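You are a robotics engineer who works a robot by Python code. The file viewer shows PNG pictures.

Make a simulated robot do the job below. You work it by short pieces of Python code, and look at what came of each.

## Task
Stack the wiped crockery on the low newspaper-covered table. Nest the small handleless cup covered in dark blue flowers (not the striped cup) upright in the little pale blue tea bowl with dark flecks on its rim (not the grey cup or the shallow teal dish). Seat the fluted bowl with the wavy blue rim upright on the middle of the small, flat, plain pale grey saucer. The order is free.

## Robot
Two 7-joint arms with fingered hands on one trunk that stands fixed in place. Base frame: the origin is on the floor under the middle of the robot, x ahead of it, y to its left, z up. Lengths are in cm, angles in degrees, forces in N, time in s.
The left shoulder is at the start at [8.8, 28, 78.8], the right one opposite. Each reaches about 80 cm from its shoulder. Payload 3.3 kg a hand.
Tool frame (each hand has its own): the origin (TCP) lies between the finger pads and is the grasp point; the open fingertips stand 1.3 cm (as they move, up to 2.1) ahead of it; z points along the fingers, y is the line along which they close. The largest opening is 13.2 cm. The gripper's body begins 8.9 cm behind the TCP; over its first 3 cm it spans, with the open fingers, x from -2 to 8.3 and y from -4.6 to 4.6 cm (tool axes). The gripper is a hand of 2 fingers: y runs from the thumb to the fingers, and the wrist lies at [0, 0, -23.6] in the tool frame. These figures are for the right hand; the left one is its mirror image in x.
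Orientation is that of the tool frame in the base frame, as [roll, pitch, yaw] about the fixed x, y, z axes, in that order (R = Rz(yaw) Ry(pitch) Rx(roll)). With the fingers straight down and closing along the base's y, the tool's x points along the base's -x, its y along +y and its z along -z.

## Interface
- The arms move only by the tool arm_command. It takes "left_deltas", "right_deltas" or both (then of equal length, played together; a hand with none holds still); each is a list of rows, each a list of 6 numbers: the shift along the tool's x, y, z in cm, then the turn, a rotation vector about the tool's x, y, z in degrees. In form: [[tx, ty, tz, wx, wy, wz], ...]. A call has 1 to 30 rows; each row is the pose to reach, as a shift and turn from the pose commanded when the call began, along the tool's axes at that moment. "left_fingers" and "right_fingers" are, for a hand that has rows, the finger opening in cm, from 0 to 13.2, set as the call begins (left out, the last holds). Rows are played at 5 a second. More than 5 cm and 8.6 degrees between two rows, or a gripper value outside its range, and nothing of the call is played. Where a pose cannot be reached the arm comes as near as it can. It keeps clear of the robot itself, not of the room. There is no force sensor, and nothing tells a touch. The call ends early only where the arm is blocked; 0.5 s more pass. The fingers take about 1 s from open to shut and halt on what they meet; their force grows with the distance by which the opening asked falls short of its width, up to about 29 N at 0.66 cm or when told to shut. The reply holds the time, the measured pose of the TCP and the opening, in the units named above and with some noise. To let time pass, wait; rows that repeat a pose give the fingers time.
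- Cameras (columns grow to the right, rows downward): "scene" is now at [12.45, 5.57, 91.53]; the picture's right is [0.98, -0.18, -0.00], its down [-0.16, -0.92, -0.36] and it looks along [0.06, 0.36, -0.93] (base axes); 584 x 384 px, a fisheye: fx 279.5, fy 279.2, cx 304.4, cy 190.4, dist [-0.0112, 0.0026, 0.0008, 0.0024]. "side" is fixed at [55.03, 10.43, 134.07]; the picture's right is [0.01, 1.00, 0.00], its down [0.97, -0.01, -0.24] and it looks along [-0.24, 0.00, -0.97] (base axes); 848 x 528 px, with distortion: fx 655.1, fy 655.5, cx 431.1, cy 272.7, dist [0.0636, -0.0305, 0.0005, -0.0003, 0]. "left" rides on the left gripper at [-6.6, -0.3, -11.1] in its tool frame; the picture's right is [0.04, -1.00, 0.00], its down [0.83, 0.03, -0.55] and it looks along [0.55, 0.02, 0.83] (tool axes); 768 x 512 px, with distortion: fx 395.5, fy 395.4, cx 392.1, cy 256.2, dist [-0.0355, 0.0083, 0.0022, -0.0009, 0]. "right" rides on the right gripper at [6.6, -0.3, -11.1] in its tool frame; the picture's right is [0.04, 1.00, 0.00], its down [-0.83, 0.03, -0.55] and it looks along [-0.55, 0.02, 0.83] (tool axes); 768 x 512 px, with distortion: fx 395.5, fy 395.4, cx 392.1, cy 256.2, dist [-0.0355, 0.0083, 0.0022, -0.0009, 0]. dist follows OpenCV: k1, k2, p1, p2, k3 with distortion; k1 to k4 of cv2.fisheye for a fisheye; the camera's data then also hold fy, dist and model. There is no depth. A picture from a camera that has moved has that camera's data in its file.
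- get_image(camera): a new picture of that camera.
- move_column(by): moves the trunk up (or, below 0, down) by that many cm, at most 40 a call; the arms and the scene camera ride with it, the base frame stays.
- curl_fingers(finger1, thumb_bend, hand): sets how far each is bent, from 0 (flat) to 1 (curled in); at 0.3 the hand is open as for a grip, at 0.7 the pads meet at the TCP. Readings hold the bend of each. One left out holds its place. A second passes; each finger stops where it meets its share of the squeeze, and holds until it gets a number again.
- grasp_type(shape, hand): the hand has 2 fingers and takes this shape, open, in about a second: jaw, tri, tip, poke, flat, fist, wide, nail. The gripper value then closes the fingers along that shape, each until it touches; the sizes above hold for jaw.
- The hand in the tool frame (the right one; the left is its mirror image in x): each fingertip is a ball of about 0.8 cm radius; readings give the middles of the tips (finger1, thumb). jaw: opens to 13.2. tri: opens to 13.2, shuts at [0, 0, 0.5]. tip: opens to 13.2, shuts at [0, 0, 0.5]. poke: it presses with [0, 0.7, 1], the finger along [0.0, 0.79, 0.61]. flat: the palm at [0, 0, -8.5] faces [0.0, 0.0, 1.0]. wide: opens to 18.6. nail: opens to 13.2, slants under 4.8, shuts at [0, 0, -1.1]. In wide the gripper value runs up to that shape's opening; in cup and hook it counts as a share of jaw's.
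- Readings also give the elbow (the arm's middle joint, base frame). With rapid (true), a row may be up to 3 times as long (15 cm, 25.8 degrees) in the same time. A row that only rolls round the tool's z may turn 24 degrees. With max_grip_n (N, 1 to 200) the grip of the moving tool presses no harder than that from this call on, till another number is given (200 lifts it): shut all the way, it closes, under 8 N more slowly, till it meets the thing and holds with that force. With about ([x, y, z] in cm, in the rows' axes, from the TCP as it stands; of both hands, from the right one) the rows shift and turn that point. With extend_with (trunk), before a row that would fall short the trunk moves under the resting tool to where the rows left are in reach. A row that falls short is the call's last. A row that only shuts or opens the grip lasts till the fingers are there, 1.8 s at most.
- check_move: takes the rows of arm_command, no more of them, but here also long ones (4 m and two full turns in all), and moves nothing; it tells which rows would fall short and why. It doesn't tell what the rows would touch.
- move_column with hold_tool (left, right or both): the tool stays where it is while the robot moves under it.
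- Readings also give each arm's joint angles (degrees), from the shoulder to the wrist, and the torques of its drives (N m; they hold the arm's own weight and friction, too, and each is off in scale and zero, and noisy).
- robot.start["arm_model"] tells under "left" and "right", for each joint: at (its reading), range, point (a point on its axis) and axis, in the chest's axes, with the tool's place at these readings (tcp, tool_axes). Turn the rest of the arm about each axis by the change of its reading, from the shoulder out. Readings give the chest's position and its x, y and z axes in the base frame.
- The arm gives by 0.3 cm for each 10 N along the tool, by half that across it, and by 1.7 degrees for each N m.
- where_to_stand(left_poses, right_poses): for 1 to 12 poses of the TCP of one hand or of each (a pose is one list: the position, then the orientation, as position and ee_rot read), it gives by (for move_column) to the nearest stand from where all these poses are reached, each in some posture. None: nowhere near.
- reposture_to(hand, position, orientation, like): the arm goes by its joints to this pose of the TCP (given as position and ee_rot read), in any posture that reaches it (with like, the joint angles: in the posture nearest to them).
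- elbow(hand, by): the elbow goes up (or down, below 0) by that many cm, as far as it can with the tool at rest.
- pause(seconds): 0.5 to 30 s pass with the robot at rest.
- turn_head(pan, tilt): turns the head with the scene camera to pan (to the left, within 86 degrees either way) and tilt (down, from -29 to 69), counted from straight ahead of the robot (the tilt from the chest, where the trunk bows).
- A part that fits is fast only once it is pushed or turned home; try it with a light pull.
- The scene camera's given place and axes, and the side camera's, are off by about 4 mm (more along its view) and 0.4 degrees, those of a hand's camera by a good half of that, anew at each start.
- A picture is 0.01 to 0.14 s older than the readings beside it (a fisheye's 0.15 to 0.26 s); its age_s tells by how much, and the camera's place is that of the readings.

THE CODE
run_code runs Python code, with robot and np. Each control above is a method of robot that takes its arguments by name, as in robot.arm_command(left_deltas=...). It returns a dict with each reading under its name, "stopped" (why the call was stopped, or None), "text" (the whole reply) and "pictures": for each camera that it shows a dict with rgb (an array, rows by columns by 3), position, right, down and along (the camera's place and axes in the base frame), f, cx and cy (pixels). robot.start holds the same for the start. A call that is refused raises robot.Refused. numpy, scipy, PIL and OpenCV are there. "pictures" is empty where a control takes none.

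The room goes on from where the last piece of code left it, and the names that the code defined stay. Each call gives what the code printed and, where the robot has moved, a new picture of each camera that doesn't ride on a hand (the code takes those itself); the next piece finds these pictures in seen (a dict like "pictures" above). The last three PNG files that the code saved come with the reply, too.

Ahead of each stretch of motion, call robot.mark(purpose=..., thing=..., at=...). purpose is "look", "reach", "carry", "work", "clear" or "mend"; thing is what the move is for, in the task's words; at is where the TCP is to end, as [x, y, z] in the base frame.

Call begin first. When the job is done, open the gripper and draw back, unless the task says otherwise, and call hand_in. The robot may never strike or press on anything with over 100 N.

Request:
begin()

```text
The code runs in /workdir/runs/start0.
time: 0.0
left_position: [28.49, 40.61, 56.97]
left_ee_rot: [179.9, -0.1, 180.0]
left_gripper_width: 13.19
left_shape: jaw
left_bend: [0.3, 0.3]
left_fingertips: [[-0.03, 7.39, 0.47], [0.02, -7.5, 0.42]]
left_joint angles: [14.6, 125.3, 4.2, 143.1, -59.9, 19.3, -118.9]
left_joint torques: [6.13, 8.07, 3.57, -0.63, 0.05, -0.14, 0.04]
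left_elbow: [13.04, 51.8, 95.67]
right_position: [35.62, -28.05, 39.32]
right_ee_rot: [179.9, 0.1, -179.9]
right_gripper_width: 13.19
right_shape: jaw
right_bend: [0.3, 0.3]
right_fingertips: [[0.0, 7.36, 0.55], [0.03, -7.39, 0.5]]
right_joint angles: [93.3, 45.9, -92.5, 121.0, -83.6, -16.7, 74.4]
right_joint torques: [8.75, 1.21, 4.26, 1.11, -0.04, 0.01, -0.08]
right_elbow: [30.19, -47.05, 72.83]
trunk travel left (down, up): [-7.5, 68.6]
chest position: [7.03, 0.1, 79.51]
chest axes: [[0.9441, -0.0001, -0.3297], [0.0, 1.0, -0.0003], [0.3297, 0.0002, 0.9441]]
head pan, tilt: [79.9, 68.8]
at 0 s; pictures: scene, side
```

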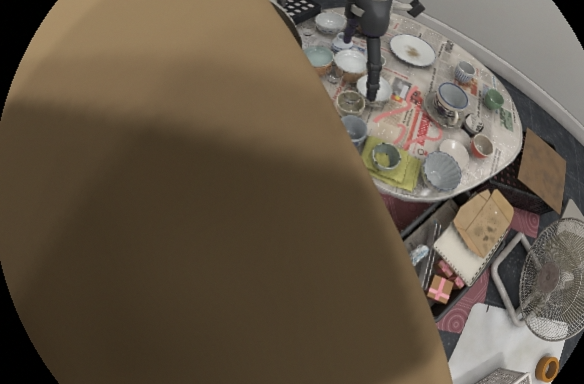

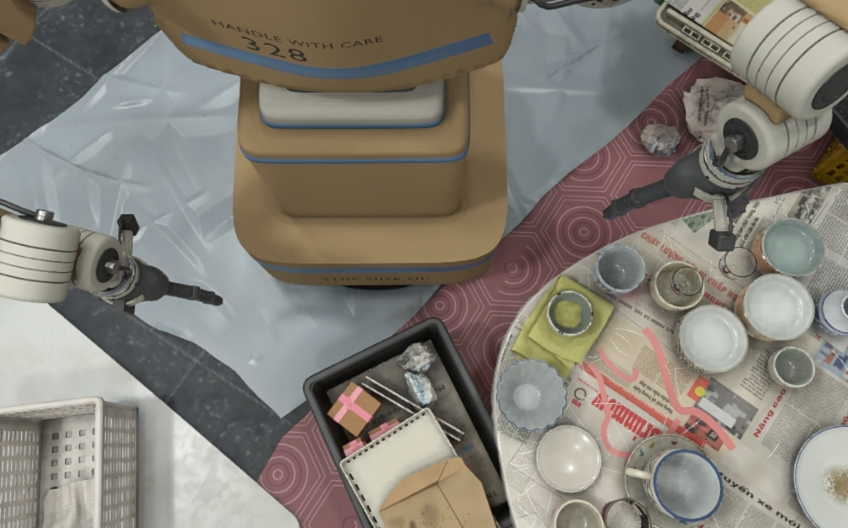

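```python
from PIL import Image
import cv2, json
print(robot.start.keys())
for k,v in robot.start.items():
    if k not in ('pictures','text'): print(k, v)
for c,p in robot.start['pictures'].items():
    print(c,{k:v for k,v in p.items() if k!='rgb'})
r=robot.get_image(camera='left'); L0=r['pictures']['left']
print({k:v for k,v in L0.items() if k!='rgb'})
Image.fromarray(L0['rgb']).save('left0.png')
S0=robot.start['pictures']['side']; H0=robot.start['pictures']['scene']
Image.fromarray(S0['rgb'][180:528,480:848]).resize((368*3,348*3),Image.LANCZOS).save('side0.png')
Image.fromarray(H0['rgb'][0:220,290:540]).resize((250*4,220*4),Image.LANCZOS).save('scene0.png')
```

```text
dict_keys(['stopped', 'text', 'time', 'left_position', 'left_ee_rot', 'left_gripper_width', 'left_shape', 'left_bend', 'left_fingertips', 'left_joint angles', 'left_joint torques', 'left_elbow', 'right_position', 'right_ee_rot', 'right_gripper_width', 'right_shape', 'right_bend', 'right_fingertips', 'right_joint angles', 'right_joint torques', 'right_elbow', 'trunk travel left (down, up)', 'chest position', 'chest axes', 'head pan, tilt', 'pictures', 'arm_model'])
stopped None
time 0.0
left_position [28.49, 40.61, 56.97]
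left_ee_rot [179.9, -0.1, 180.0]
left_gripper_width 13.19
left_shape jaw
left_bend [0.3, 0.3]
left_fingertips [[-0.03, 7.39, 0.47], [0.02, -7.5, 0.42]]
left_joint angles [14.6, 125.3, 4.2, 143.1, -59.9, 19.3, -118.9]
left_joint torques [6.13, 8.07, 3.57, -0.63, 0.05, -0.14, 0.04]
left_elbow [13.04, 51.8, 95.67]
right_position [35.62, -28.05, 39.32]
right_ee_rot [179.9, 0.1, -179.9]
right_gripper_width 13.19
right_shape jaw
right_bend [0.3, 0.3]
right_fingertips [[0.0, 7.36, 0.55], [0.03, -7.39, 0.5]]
right_joint angles [93.3, 45.9, -92.5, 121.0, -83.6, -16.7, 74.4]
right_joint torques [8.75, 1.21, 4.26, 1.11, -0.04, 0.01, -0.08]
right_elbow [30.19, -47.05, 72.83]
trunk travel left (down, up) [-7.5, 68.6]
chest position [7.03, 0.1, 79.51]
chest axes [[0.9441, -0.0001, -0.3297], [0.0, 1.0, -0.0003], [0.3297, 0.0002, 0.9441]]
head pan, tilt [79.9, 68.8]
arm_model {'left': {'at': [14.6, 125.34, 4.2, 143.09, -59.9, 19.27, -118.88], 'range': [[-66.0, 170.0], [-23.0, 147.0], [-147.0, 147.0], [2.0, 144.0], [-84.0, 84.0], [-115.0, 115.0], [-172.0, 172.0]], 'point': [[1.88, 21.4, -0.17], [1.88, 28.0, -0.17], [0.6, 35.13, 4.72], [0.29, 51.63, 17.01], [15.81, 39.5, 13.5], [19.95, 40.63, 7.87], [21.77, 40.63, 2.68]], 'axis': [[0.0001, -1.0, -0.0002], [0.9672, 0.0, 0.2541], [0.1471, -0.8156, -0.5597], [0.2776, 0.5771, -0.768], [-0.6708, -0.4559, -0.585], [-0.4559, 0.8756, -0.1597], [-0.3308, -0.0001, 0.9437]], 'slides': [False, False, False, False, False, False, False], 'tcp': [27.77, 40.64, -14.43], 'tool_axes': [[-0.9437, 0.0, -0.3308], [0.0, 1.0, 0.0001], [0.3308, 0.0001, -0.9437]]}, 'right': {'at': [93.31, 45.92, -92.48, 121.0, -83.63, -16.66, 74.39], 'range': [[-66.0, 170.0], [-23.0, 147.0], [-147.0, 147.0], [2.0, 144.0], [-84.0, 84.0], [-115.0, 115.0], [-172.0, 172.0]], 'point':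 [[1.89, -21.44, -0.18], [1.89, -28.04, -0.19], [7.95, -34.32, 0.18], [24.14, -46.99, 1.02], [32.0, -28.6, 0.7], [32.4, -28.05, -6.35], [34.23, -28.05, -11.54]], 'axis': [[0.0001, -1.0, -0.0002], [0.0598, 0.0002, -0.9982], [0.6944, -0.7184, 0.0414], [-0.0287, 0.0299, 0.9991], [0.9655, -0.2578, 0.0354], [0.2539, 0.9631, 0.0895], [0.3316, 0.0002, -0.9434]], 'slides': [False, False, False, False, False, False, False], 'tcp': [40.24, -28.05, -28.65], 'tool_axes': [[-0.9434, 0.0001, -0.3316], [0.0, 1.0, 0.0002], [0.3316, 0.0002, -0.9434]]}}
scene {'position': array([12.45,  5.57, 91.53]), 'right': array([ 0.9844, -0.1761, -0.0021]), 'down': array([-0.1649, -0.9176, -0.3618]), 'along': array([ 0.0618,  0.3565, -0.9323]), 'f': 279.5, 'cx': 304.4, 'cy': 190.4, 'fy': 279.2, 'dist': array([-0.0112,  0.0026,  0.0008,  0.0024]), 'model': 'fisheye', 'age_s': 0.221}
right {'position': array([ 29.08, -28.43,  50.5 ]), 'right': array([-0.0423,  0.9991, -0.0016]), 'down': array([0.8325, 0.036 , 0.5529]), 'along': array([ 0.5526,  0.0221, -0.8332]), 'f': 395.5, 'cx': 392.1, 'cy': 256.2, 'fy': 395.4, 'dist': array([-0.0355,  0.0083,  0.0022, -0.0009,  0.    ]), 'model': 'radial', 'age_s': 0.043}
left {'position': array([35.44, 40.26, 67.86]), 'right': array([-0.0418, -0.9992,  0.0019]), 'down': array([-0.8308,  0.0358,  0.5554]), 'along': array([-0.555 ,  0.0216, -0.8315]), 'f': 395.5, 'cx': 392.1, 'cy': 256.2, 'fy': 395.4, 'dist': array([-0.0355,  0.0083,  0.0022, -0.0009,  0.    ]), 'model': 'radial', 'age_s': 0.022}
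side {'position': array([ 55.03,  10.43, 134.07]), 'right': array([0.0093, 1.    , 0.    ]), 'down': array([ 0.9715, -0.0091, -0.237 ]), 'along': array([-0.237 ,  0.0022, -0.9715]), 'f': 655.1, 'cx': 431.1, 'cy': 272.7, 'fy': 655.5, 'dist': array([ 0.0636, -0.0305,  0.0005, -0.0003,  0.    ]), 'model': 'radial', 'age_s': 0.112}
{'position': array([35.44, 40.26, 67.86]), 'right': array([-0.0418, -0.9992,  0.0019]), 'down': array([-0.8308,  0.0358,  0.5554]), 'along': array([-0.555 ,  0.0216, -0.8315]), 'f': 395.5, 'cx': 392.1, 'cy': 256.2, 'fy': 395.4, 'dist': array([-0.0355,  0.0083,  0.0022, -0.0009,  0.    ]), 'model': 'radial', 'age_s': 0.022}
at 0 s; pictures: left0.png, side0.png, scene0.png
```

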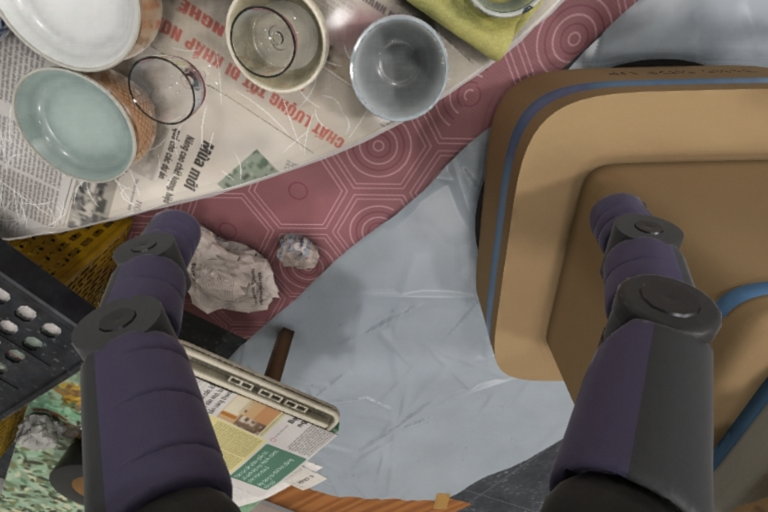

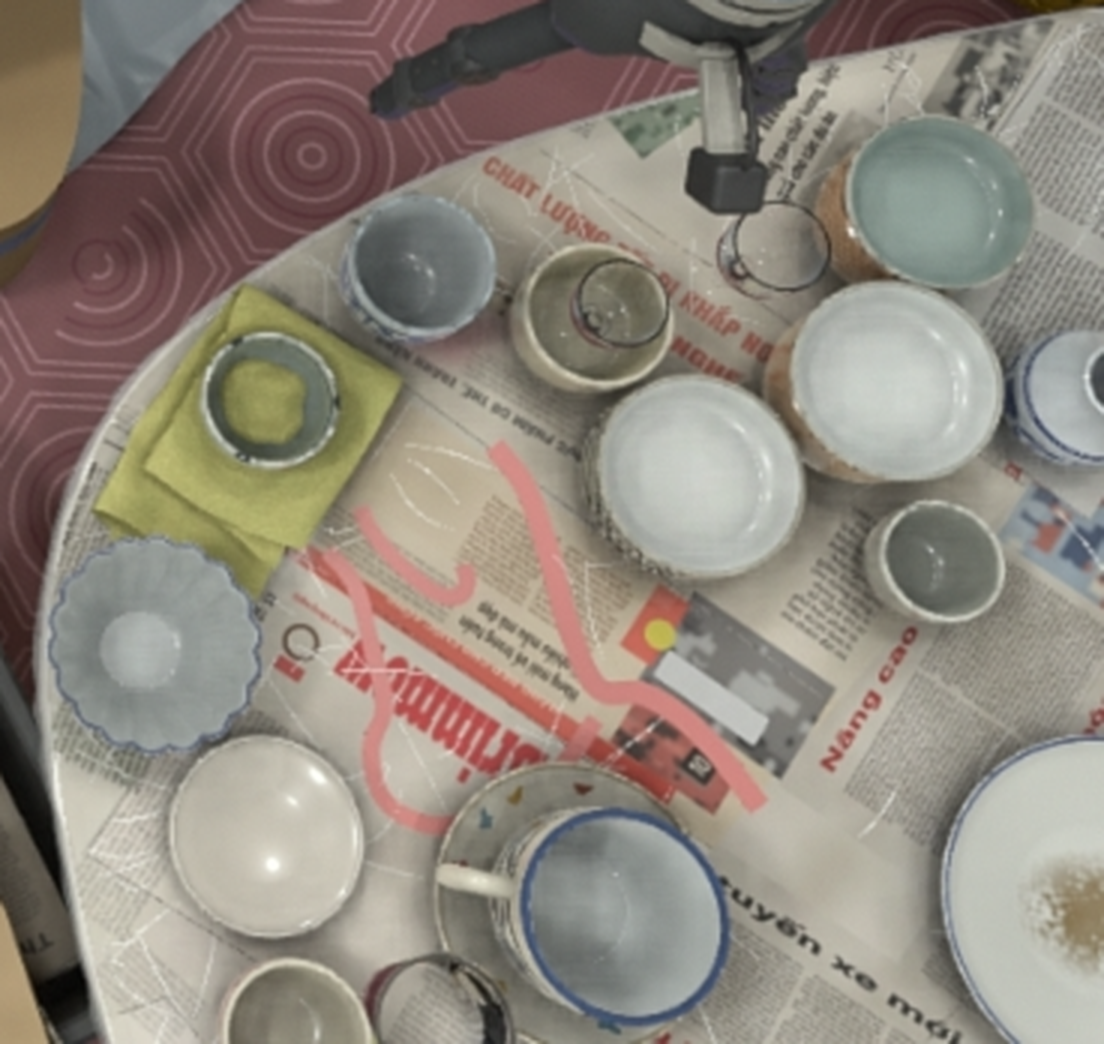

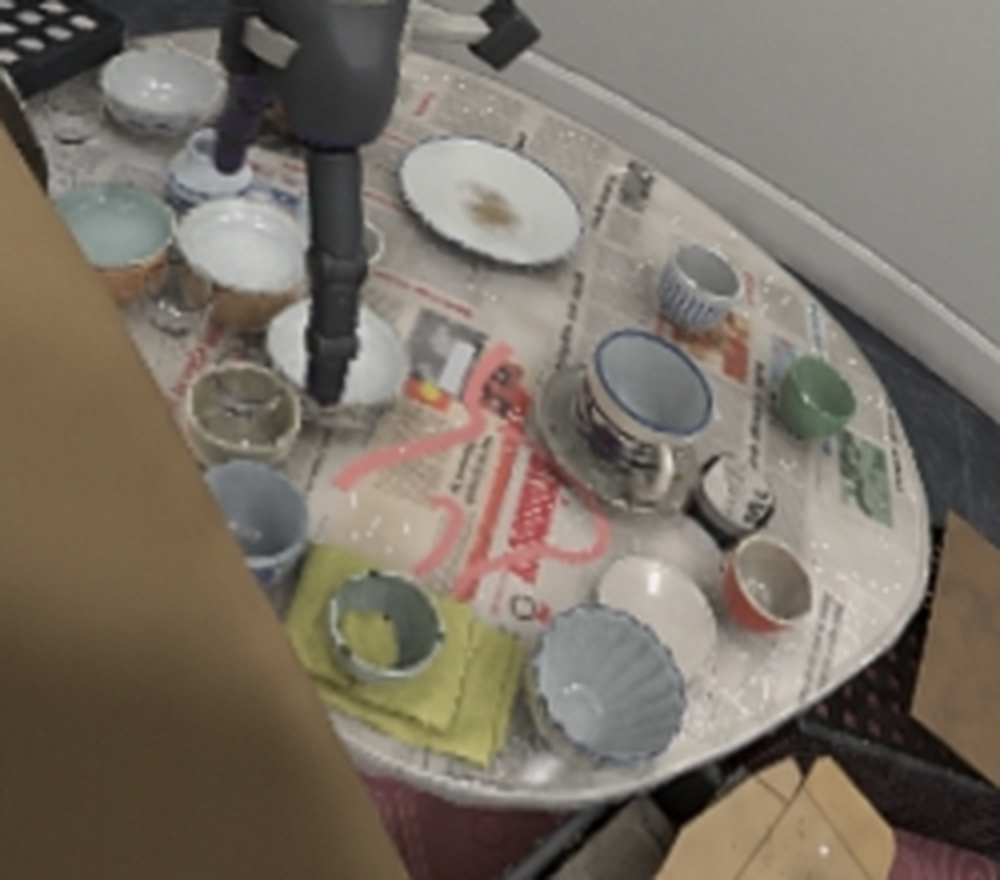

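```python
def grab(cam,n=6):
    ps=[robot.get_image(camera=cam)['pictures'][cam] for _ in range(n)]
    p=dict(ps[-1]); p['rgb']=np.mean([q['rgb'].astype(float) for q in ps],0).round().astype(np.uint8)
    for k in ('position','right','down','along'): p[k]=np.mean([q[k] for q in ps],0)
    return p
def crop(p,x0,y0,x1,y1,s,name=None):
    im=Image.fromarray(p['rgb'][y0:y1,x0:x1]).resize(((x1-x0)*s,(y1-y0)*s),Image.BICUBIC)
    if name: im.save(name)
    return im
S0=grab('side');H0=grab('scene');L0=grab('left')
crop(S0,520,230,670,360,7,'a.png')
crop(H0,325,100,475,200,7,'b.png')
crop(L0,320,0,570,140,4,'c.png')
print(robot.get_image(camera='left')['time'])
```

```text
Traceback (most recent call last):
  File "code2", line 15, in <module>
    print(robot.get_image(camera='left')['time'])
          ~~~~~~~~~~~~~~~~~~~~~~~~~~~~~~^^^^^^^^
KeyError: 'time'
at 0 s; pictures: a.png, b.png, c.png
```

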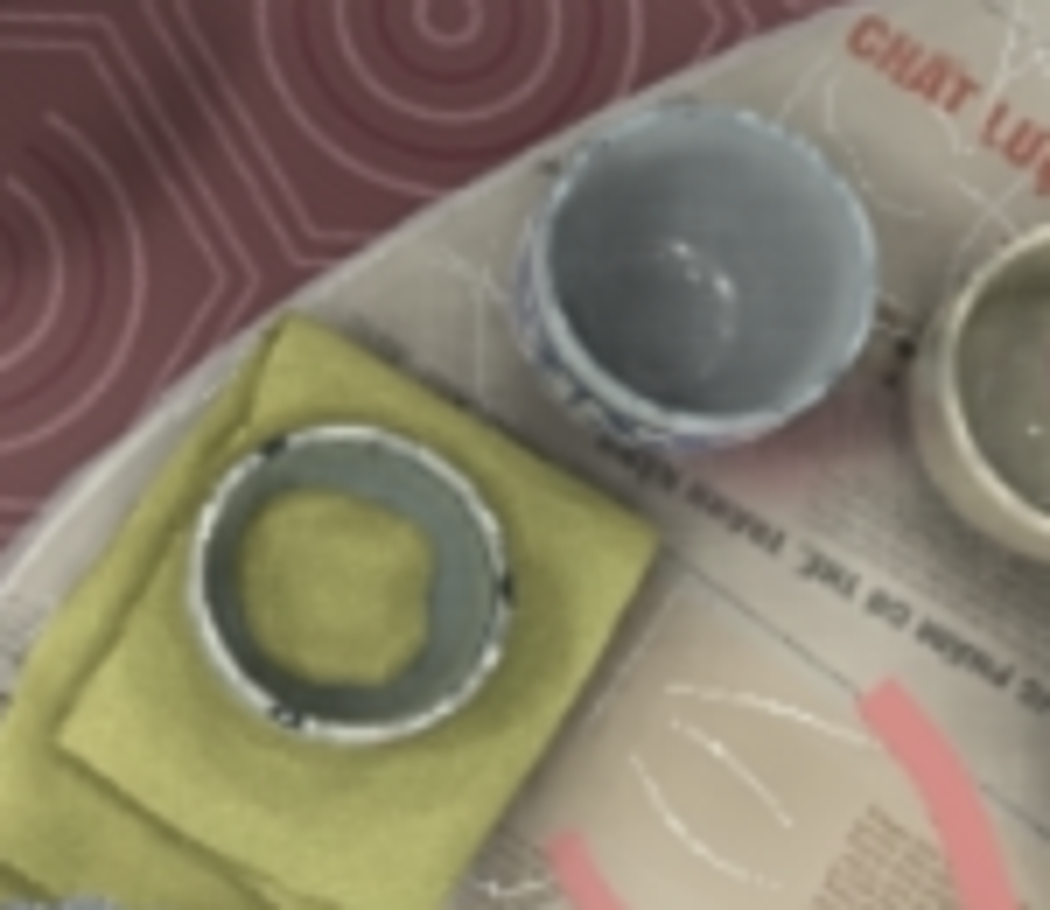

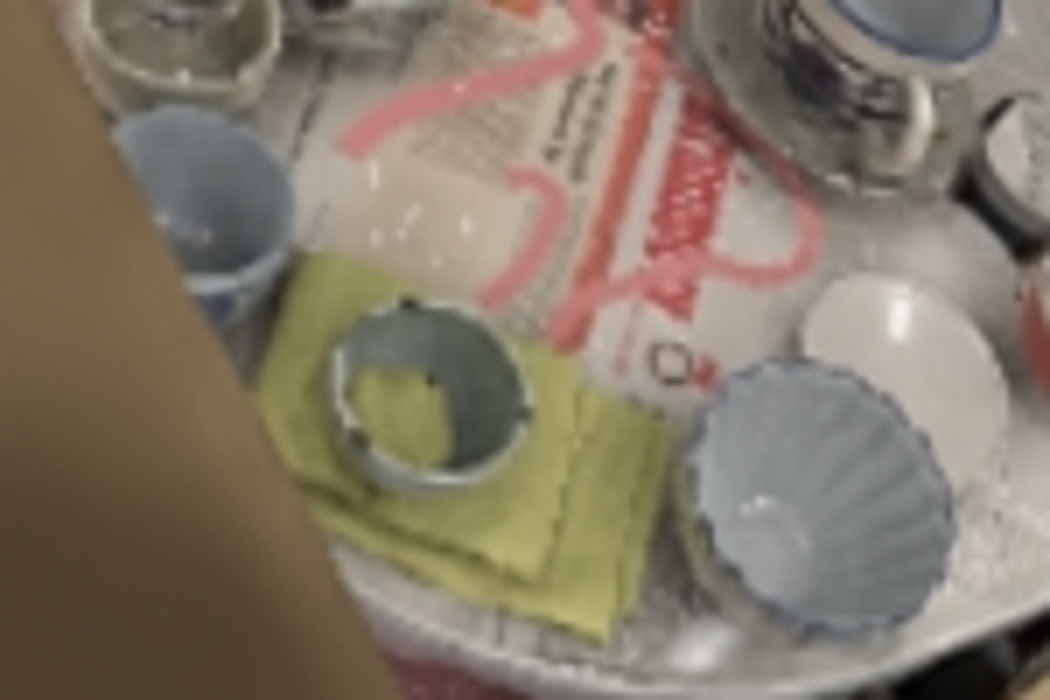

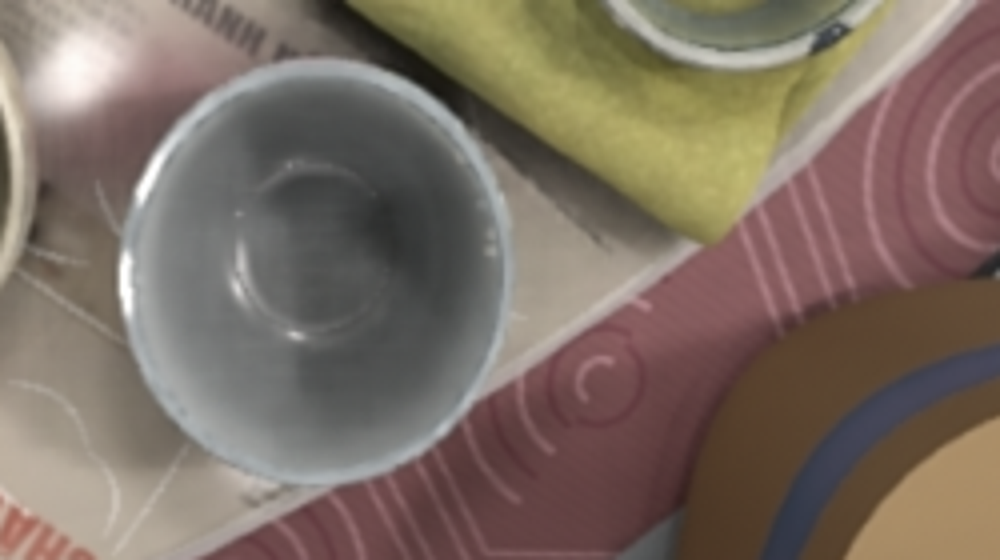

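```python
from scipy.spatial.transform import Rotation as Rot
from scipy.optimize import least_squares
def KM(p): return np.array([[p['f'],0,p['cx']],[0,p['fy'],p['cy']],[0,0,1.]])
def CR(p):
    M=np.array([p['right'],p['down'],p['along']]); U,_,V=np.linalg.svd(M); return U@V
def proj(p,X):
    X=np.atleast_2d(X).astype(float); c=(X-p['position'])@CR(p).T
    if p['model']=='fisheye':
        return cv2.fisheye.projectPoints(c.reshape(-1,1,3),np.zeros(3),np.zeros(3),KM(p),np.array(p['dist']))[0].reshape(-1,2)
    return cv2.projectPoints(c,np.zeros(3),np.zeros(3),KM(p),np.array(p['dist']))[0].reshape(-1,2)
def ray(p,uv):
    uv=np.atleast_2d(uv).astype(float).reshape(-1,1,2)
    if p['model']=='fisheye': n=cv2.fisheye.undistortPoints(uv,KM(p),np.array(p['dist']))
    else: n=cv2.undistortPoints(uv,KM(p),np.array(p['dist']))
    n=n.reshape(-1,2); d=np.c_[n,np.ones(len(n))]@CR(p)
    return d/np.linalg.norm(d,axis=1)[:,None]
def onz(p,uv,z):
    d=ray(p,uv); t=(z-p['position'][2])/d[:,2]; return p['position']+d*t[:,None]
def tri(obs):
    A=np.zeros((3,3));b=np.zeros(3)
    for p,uv in obs:
        d=ray(p,uv)[0];M=np.eye(3)-np.outer(d,d);A+=M;b+=M@p['position']
    X=np.linalg.solve(A,b)
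    return X.round(2),[np.round(proj(p,X)[0]-uv,1) for p,uv in obs]
def uc(pts,x0,y0,s): return (np.array(pts,float)+0.5)/s-0.5+[x0,y0]
def fitcirc(obs,x0):
    def f(x):
        return np.concatenate([np.linalg.norm(onz(p,uv,x[2])[:,:2]-x[:2],axis=1)-x[3] for p,uv in obs])
    r=least_squares(f,x0); return r.x.round(2),np.abs(r.fun).max().round(2)
cupS=uc([(700,100),(878,265),(530,265),(715,438),(820,140),(585,385),(835,375),(585,145)],520,230,7)
cupL=uc([(320,57),(513,270),(310,487),(119,280),(450,115),(180,118),(455,425),(170,425)],320,0,4)
cupH=uc([(190,105),(293,205),(215,292),(115,128),(262,137),(270,268)],325,100,7)
print('cup',fitcirc([(S0,cupS),(L0,cupL)],[35,40,35,3.5]),fitcirc([(S0,cupS),(L0,cupL),(H0,cupH)],[35,40,35,3.5]))
tbS=uc([(345,423),(513,590),(355,743),(188,585),(235,468),(465,470),(465,700),(235,695)],520,230,7)
tbH=uc([(420,297),(532,400),(440,492),(332,385),(360,325),(500,330),(505,465),(362,462)],325,100,7)
tbL=uc([(745,70),(610,10),(660,50),(830,48),(880,10)],320,0,4)
print('tb',fitcirc([(S0,tbS),(H0,tbH)],[35,40,35,3.5]),fitcirc([(S0,tbS),(L0,tbL),(H0,tbH)],[35,40,35,3.5]))
# flecks
print(tri([(S0,uc([(275,445)],520,230,7)[0]),(L0,uc([(828,38)],320,0,4)[0]),(H0,uc([(360,440)],325,100,7)[0])]))
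# cloth corner
print(tri([(S0,uc([(288,315)],520,230,7)[0]),(L0,uc([(715,243)],320,0,4)[0])]))
crop(S0,480,340,630,510,6,'a.png')
crop(H0,400,115,510,205,9,'b.png')
crop(L0,0,0,480,240,2,'c.png')
```

```text
cup (array([30.51, 39.89, 35.45,  3.79]), np.float64(0.24)) (array([30.57, 39.97, 36.58,  3.69]), np.float64(0.73))
tb (array([37.13, 32.22, 34.71,  3.63]), np.float64(0.51)) (array([37.22, 32.18, 34.75,  3.57]), np.float64(0.57))
(array([34.13, 30.69, 34.89]), [array([ 2.2, -0.9]), array([-2. ,  3.7]), array([1.8, 1.6])])
(array([30.56, 31.47, 31.59]), [array([0. , 0.1]), array([0.1, 0.3])])
at 0 s; pictures: a.png, b.png, c.png
```

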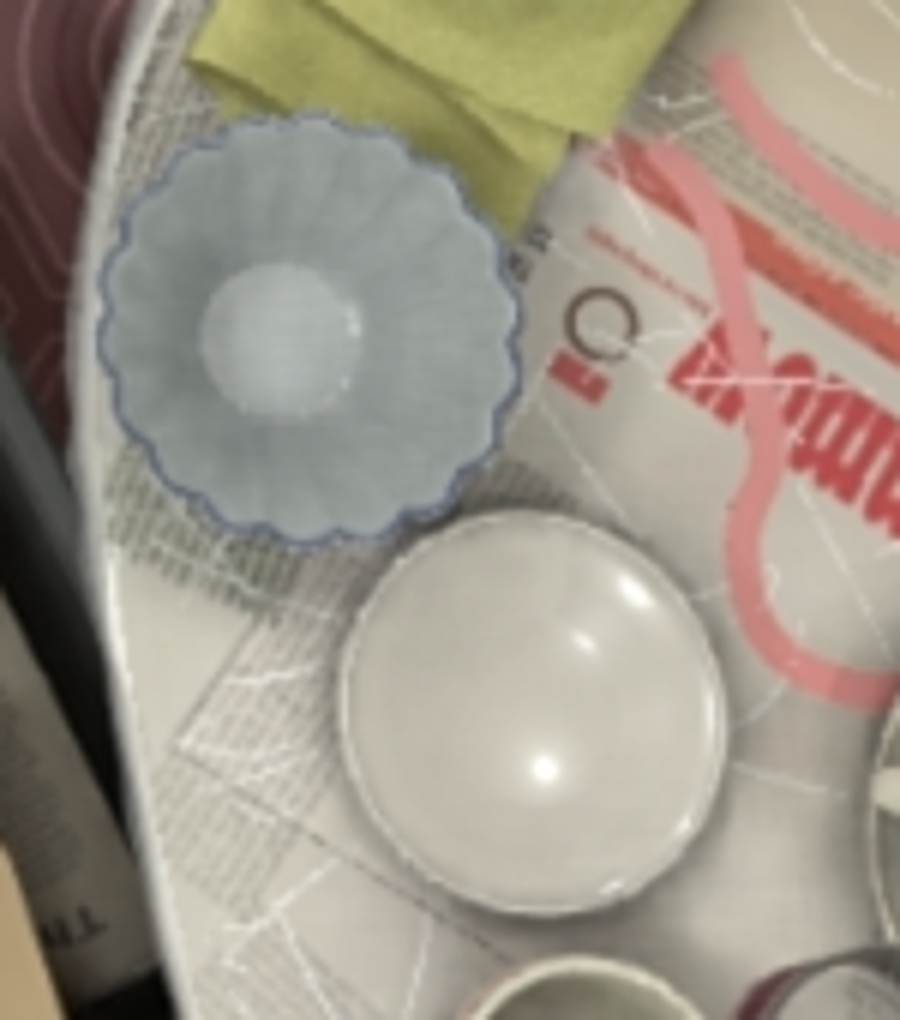

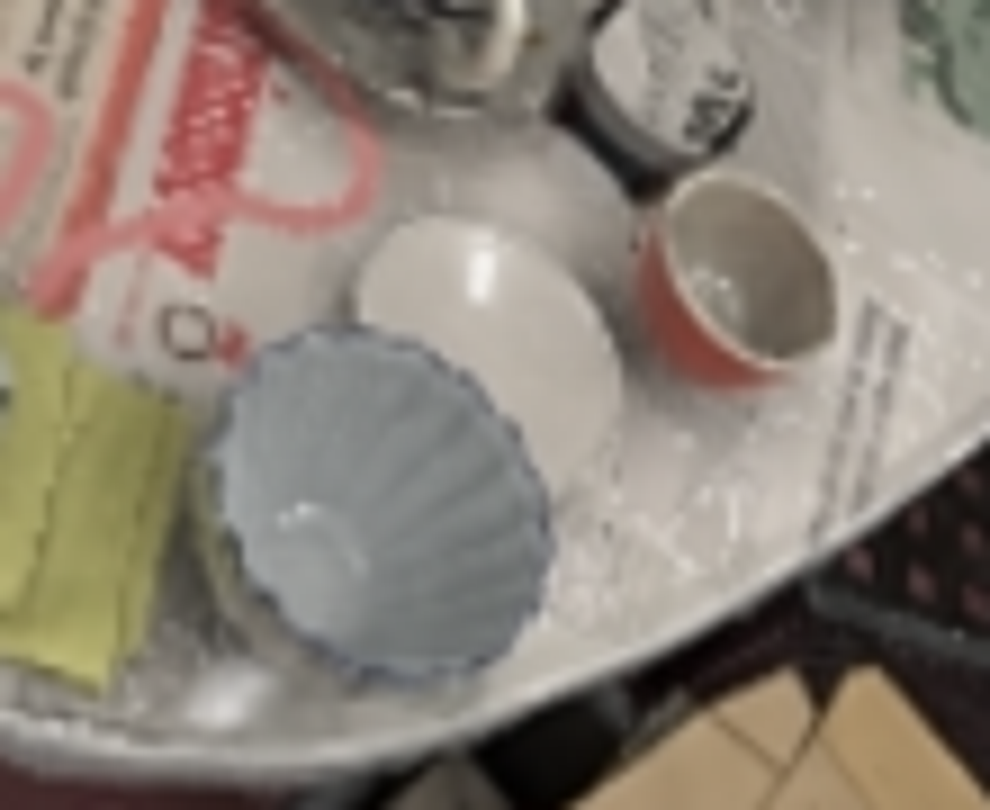

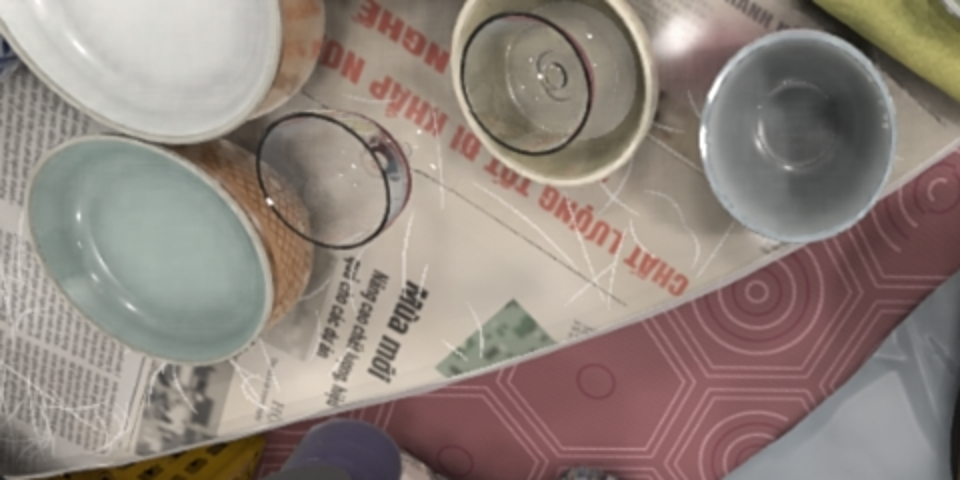

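```python
def ortho(p,z,x0=20,x1=72,y0=15,y1=68,s=18):
    xs=np.arange(x0,x1,1/s); ys=np.arange(y0,y1,1/s)
    Y,X=np.meshgrid(ys,xs)
    P=np.c_[X.ravel(),Y.ravel(),np.full(X.size,z)]
    uv=proj(p,P).reshape(X.shape+(2,)).astype(np.float32)
    return cv2.remap(p['rgb'],uv[...,0],uv[...,1],cv2.INTER_CUBIC)
def ncc(a,b):
    a=cv2.cvtColor(a,cv2.COLOR_RGB2GRAY).astype(np.float32);b=cv2.cvtColor(b,cv2.COLOR_RGB2GRAY).astype(np.float32)
    m=20
    r=cv2.matchTemplate(a,b[m:-m,m:-m],cv2.TM_CCOEFF_NORMED); _,v,_,l=cv2.minMaxLoc(r)
    return round(v,2),round((l[1]-m)/18,2),round((l[0]-m)/18,2)
for z in (28,29,29.5,30,30.5,31,32):
    print(z,'S-L',ncc(ortho(S0,z,22,30,44,52),ortho(L0,z,22,30,44,52)),'S-H',ncc(ortho(S0,z,42,56,33,47),ortho(H0,z,42,56,33,47)))
fbS=uc([(310,115),(522,330),(310,548),(100,330),(455,172),(160,172),(460,490),(165,487)],480,340,6)
fbH=uc([(350,325),(553,540),(430,682),(222,460),(265,350),(475,380),(515,645),(270,600)],400,115,9)
print('fb',fitcirc([(S0,fbS),(H0,fbH)],[50,26,36,5]))
saS=uc([(530,508),(727,710),(540,917),(337,705),(668,567),(397,565),(672,860),(400,858)],480,340,6)
saH=uc([(450,215),(358,295),(385,238),(560,268),(622,385),(595,460)],400,115,9)
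print('sa',fitcirc([(S0,saS),(H0,saH)],[60,32,32,5]))
Image.fromarray(ortho(S0,30)).save('a.png');Image.fromarray(ortho(H0,30)).save('b.png');Image.fromarray(ortho(L0,30)).save('c.png')
```

```text
28 S-L (0.78, -0.28, 0.22) S-H (0.63, -0.89, -1.11)
29 S-L (0.82, -0.22, 0.06) S-H (0.77, -0.44, -1.11)
29.5 S-L (0.84, -0.22, 0.0) S-H (0.83, -0.22, -1.11)
30 S-L (0.86, -0.17, -0.11) S-H (0.86, 0.06, -1.11)
30.5 S-L (0.88, -0.17, -0.17) S-H (0.87, 0.39, -1.0)
31 S-L (0.9, -0.17, -0.22) S-H (0.87, 0.72, -0.83)
32 S-L (0.89, -0.17, -0.39) S-H (0.77, 1.11, -0.72)
fb (array([49.53, 25.5 , 36.74,  5.18]), np.float64(0.46))
sa (array([58.58, 31.38, 31.46,  4.9 ]), np.float64(0.7))
at 0 s; pictures: a.png, b.png, c.png
```

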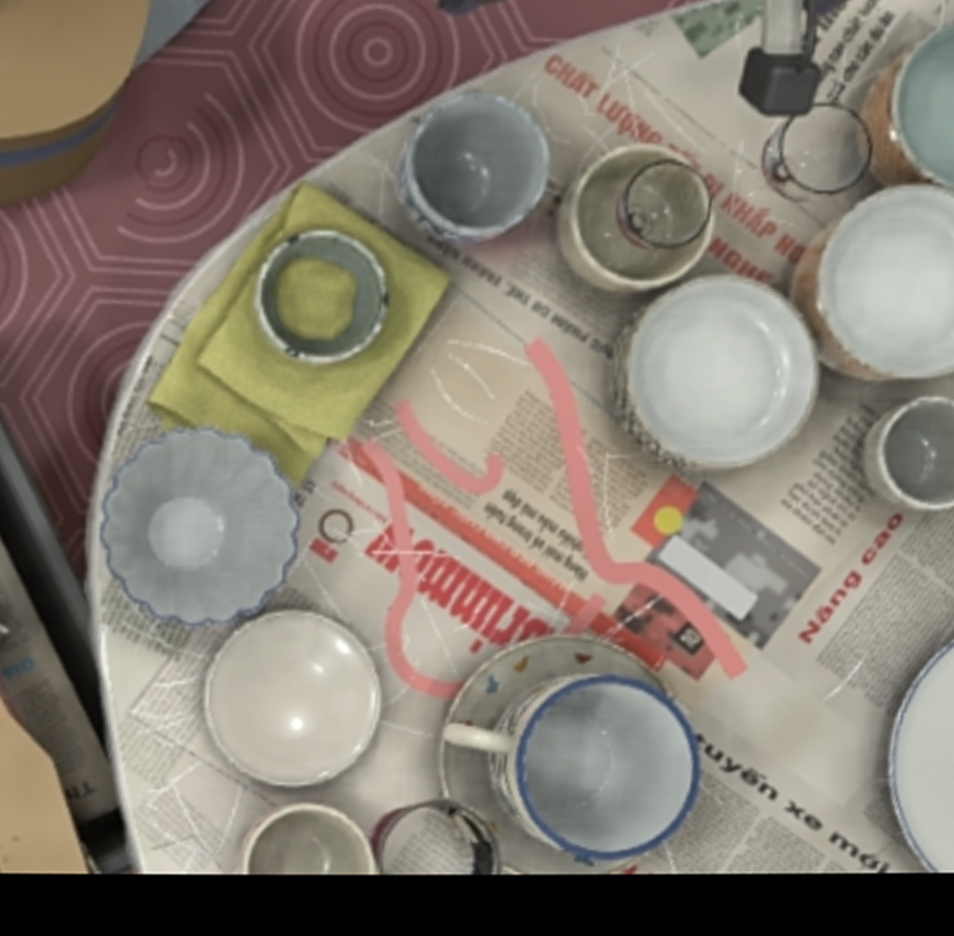

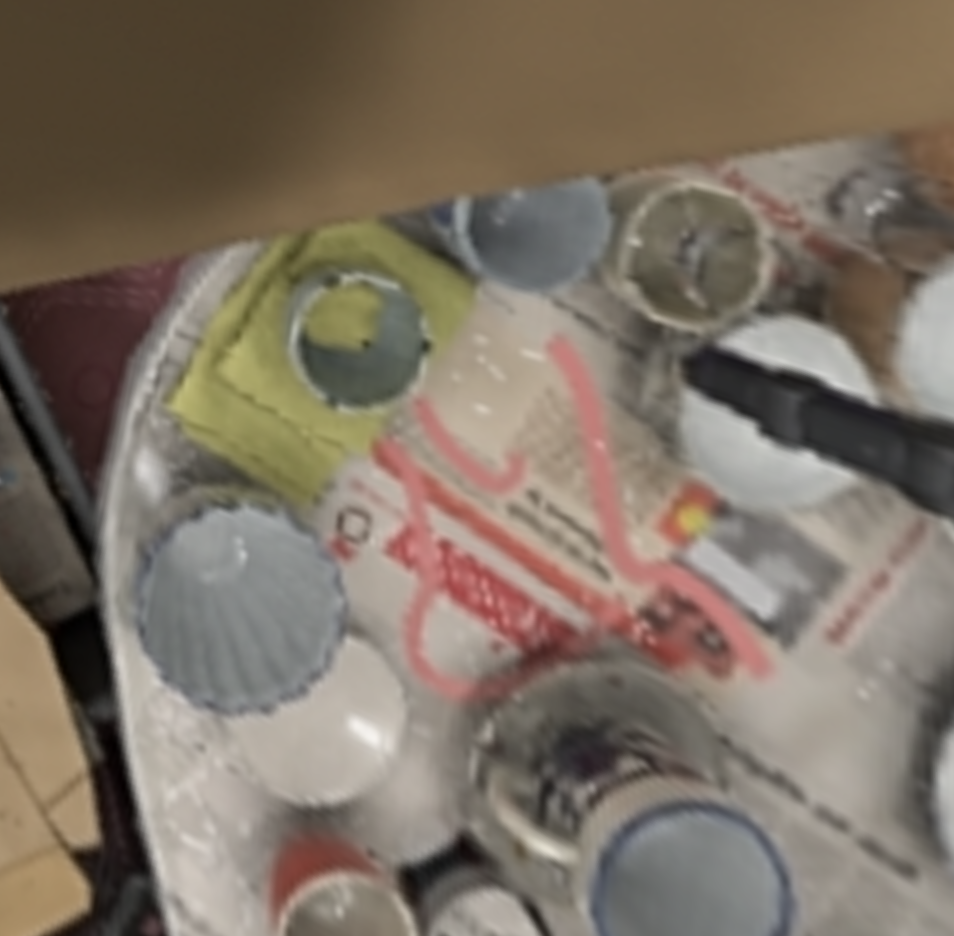

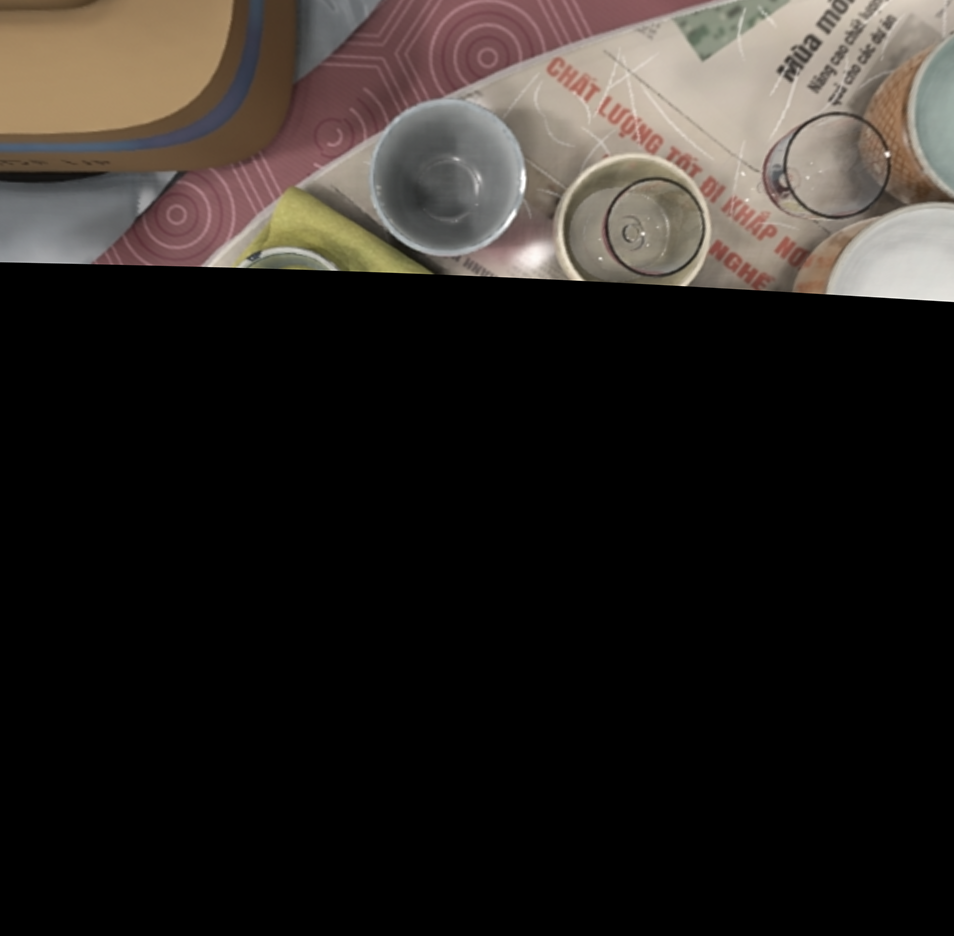

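```python
R0=grab('right')
crop(L0,0,150,768,512,1).resize((1536,724)).save('a.png')
crop(S0,590,130,780,260,6,'b.png')
crop(S0,80,200,240,350,7,'c.png')
cam=dict(L0); cam.update(position=np.array([-6.6,-0.3,-11.1]),right=np.array([0.042,-0.999,0]),down=np.array([0.832,0.036,-0.554]),along=np.array([0.554,0.022,0.832]))
for nm,uv,xx in [('tipF',(174,233),0),('j3F',(150,247),-1.0),('j2F',(120,322),-1.1),('tipT',(617,218),0),('j3T',(646,227),-1.0),('j2T',(667,300),-1.1)]:
    d=ray(cam,uv)[0]; t=(xx-cam['position'][0])/d[0]; print(nm,(cam['position']+t*d).round(2))
print(proj(cam,[[0,7.39,.47],[0,-7.5,.42]]))
```

```text
tipF [0.   7.62 0.8 ]
j3F [-1.    6.76 -1.76]
j2F [-1.1   5.71 -4.97]
tipT [ 0.   -7.71  0.7 ]
j3T [-1.   -7.13 -1.65]
j2T [-1.1  -5.83 -4.84]
[[176.13060479 237.52772293]
 [614.81314614 222.12030121]]
at 0 s; pictures: a.png, b.png, c.png
```

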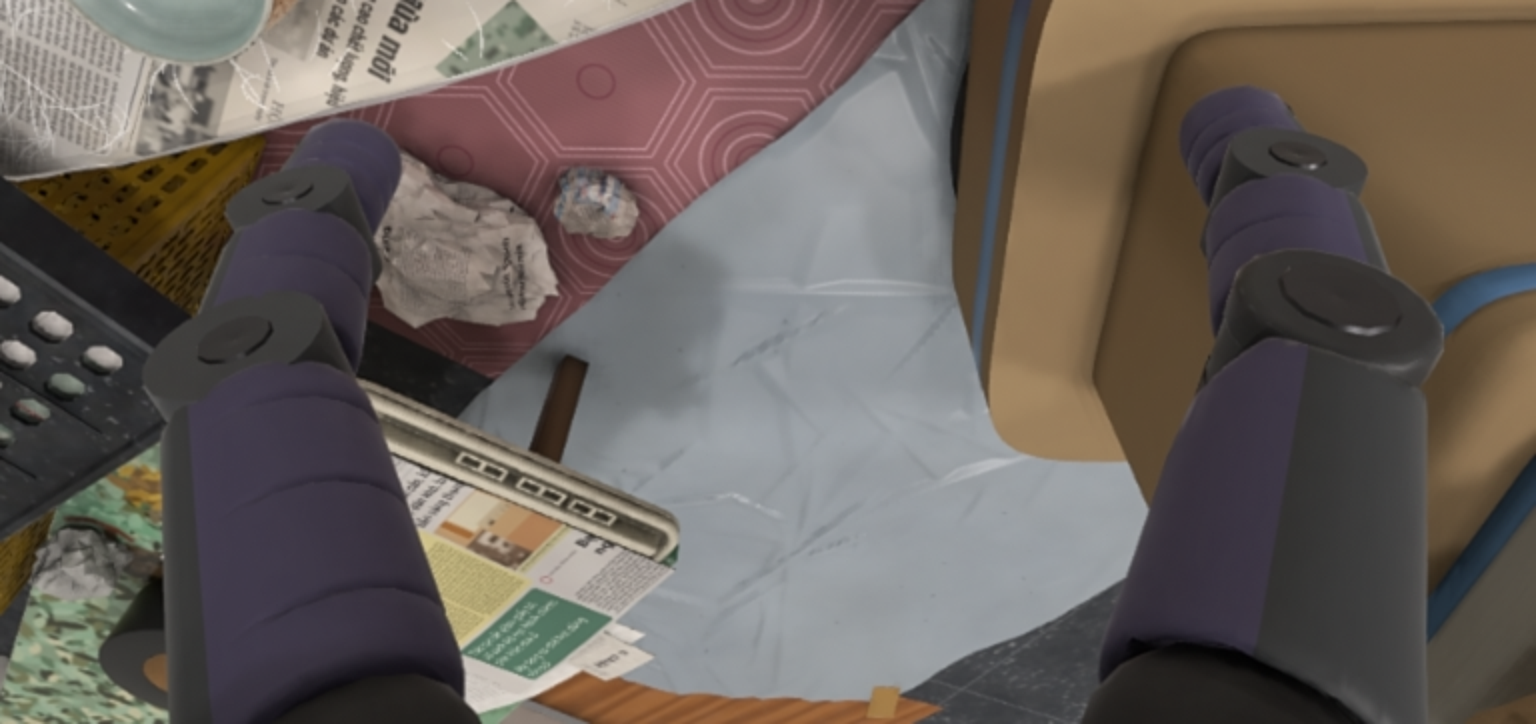

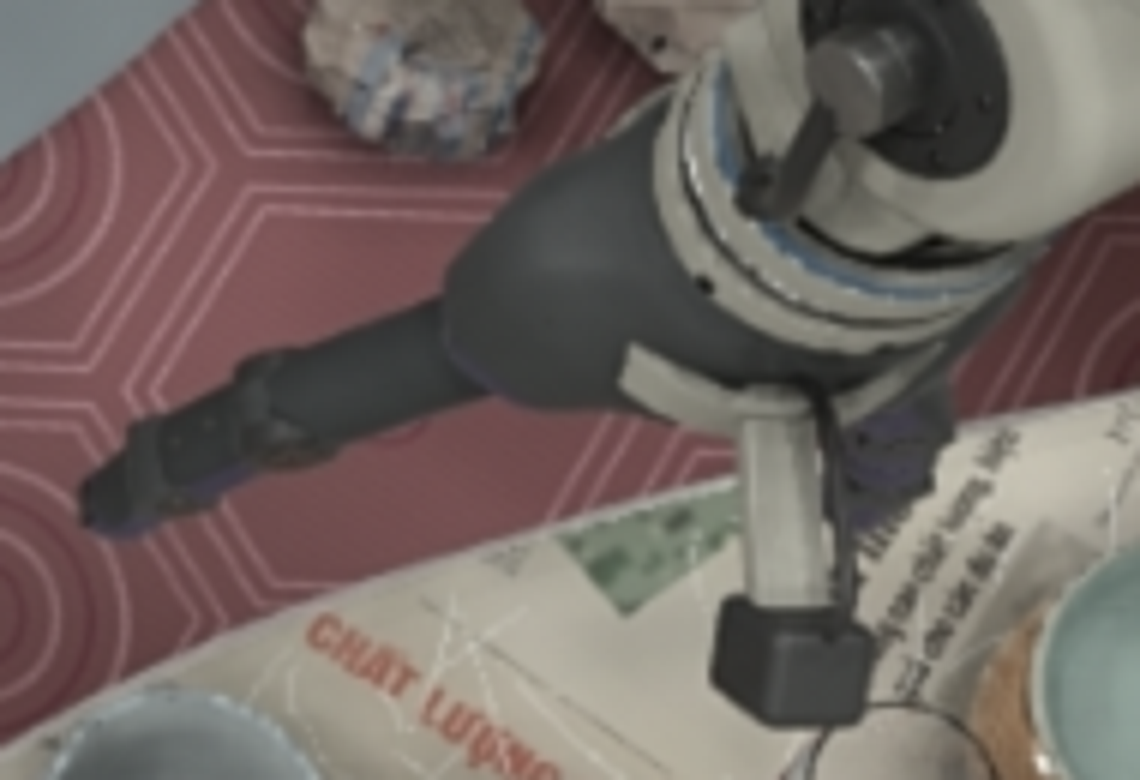

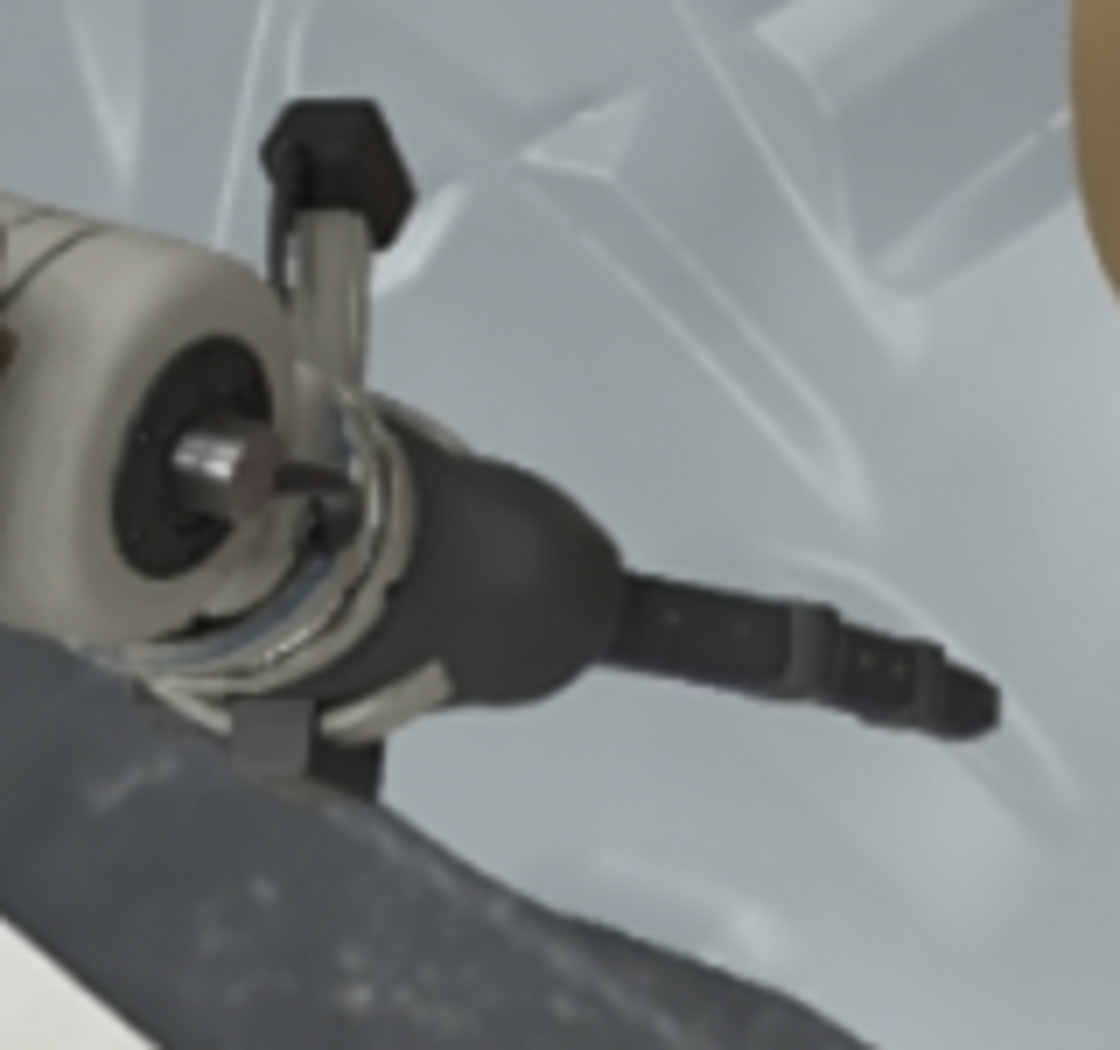

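```python
def Rdown(yaw): return Rot.from_euler('z',yaw,degrees=True)*Rot.from_euler('xyz',[180,0,180],degrees=True)
cmd={'p':np.array(robot.start['left_position']),'R':Rot.from_euler('xyz',robot.start['left_ee_rot'],degrees=True)}
def rel(p,R):
    return list(map(float,np.r_[cmd['R'].inv().apply(np.array(p)-cmd['p']),(cmd['R'].inv()*R).as_rotvec(degrees=True)]))
route=[([30.5,39.9,44],80),([30.5,39.9,35],80),([30.5,39.9,41],80),([37.1,32.2,41],80),([37.1,32.2,36],80),([37.1,32.2,45],80),([49.5,25.5,45],30),([49.5,25.5,36],30),([49.5,25.5,40],30),([58.6,31.4,40],30),([58.6,31.4,37],30),([55,33,52],30)]
r=robot.check_move(left_deltas=[rel(p,Rdown(y)) for p,y in route]); print(r['text'])
print(robot.where_to_stand(left_poses=[list(p)+list(map(float,Rdown(y).as_euler('xyz',degrees=True))) for p,y in route])['text'])
```

```text
left hand would fall short: row 7, 8, 9, 10, 11, 12 (row 7: joint 1, 2 at its end (1 is at the shoulder); short by 2.4 cm and 8.0 degrees; another posture of the arm reaches the last pose; with extend_with the robot looks for a place from which the rows are in reach)
left fingertips at the last pose, as now bent (base frame): [[51.4, 39.4, 51.4], [58.8, 26.5, 51.4]]
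by: 0.0
at 0 s; pictures: scene, side
```

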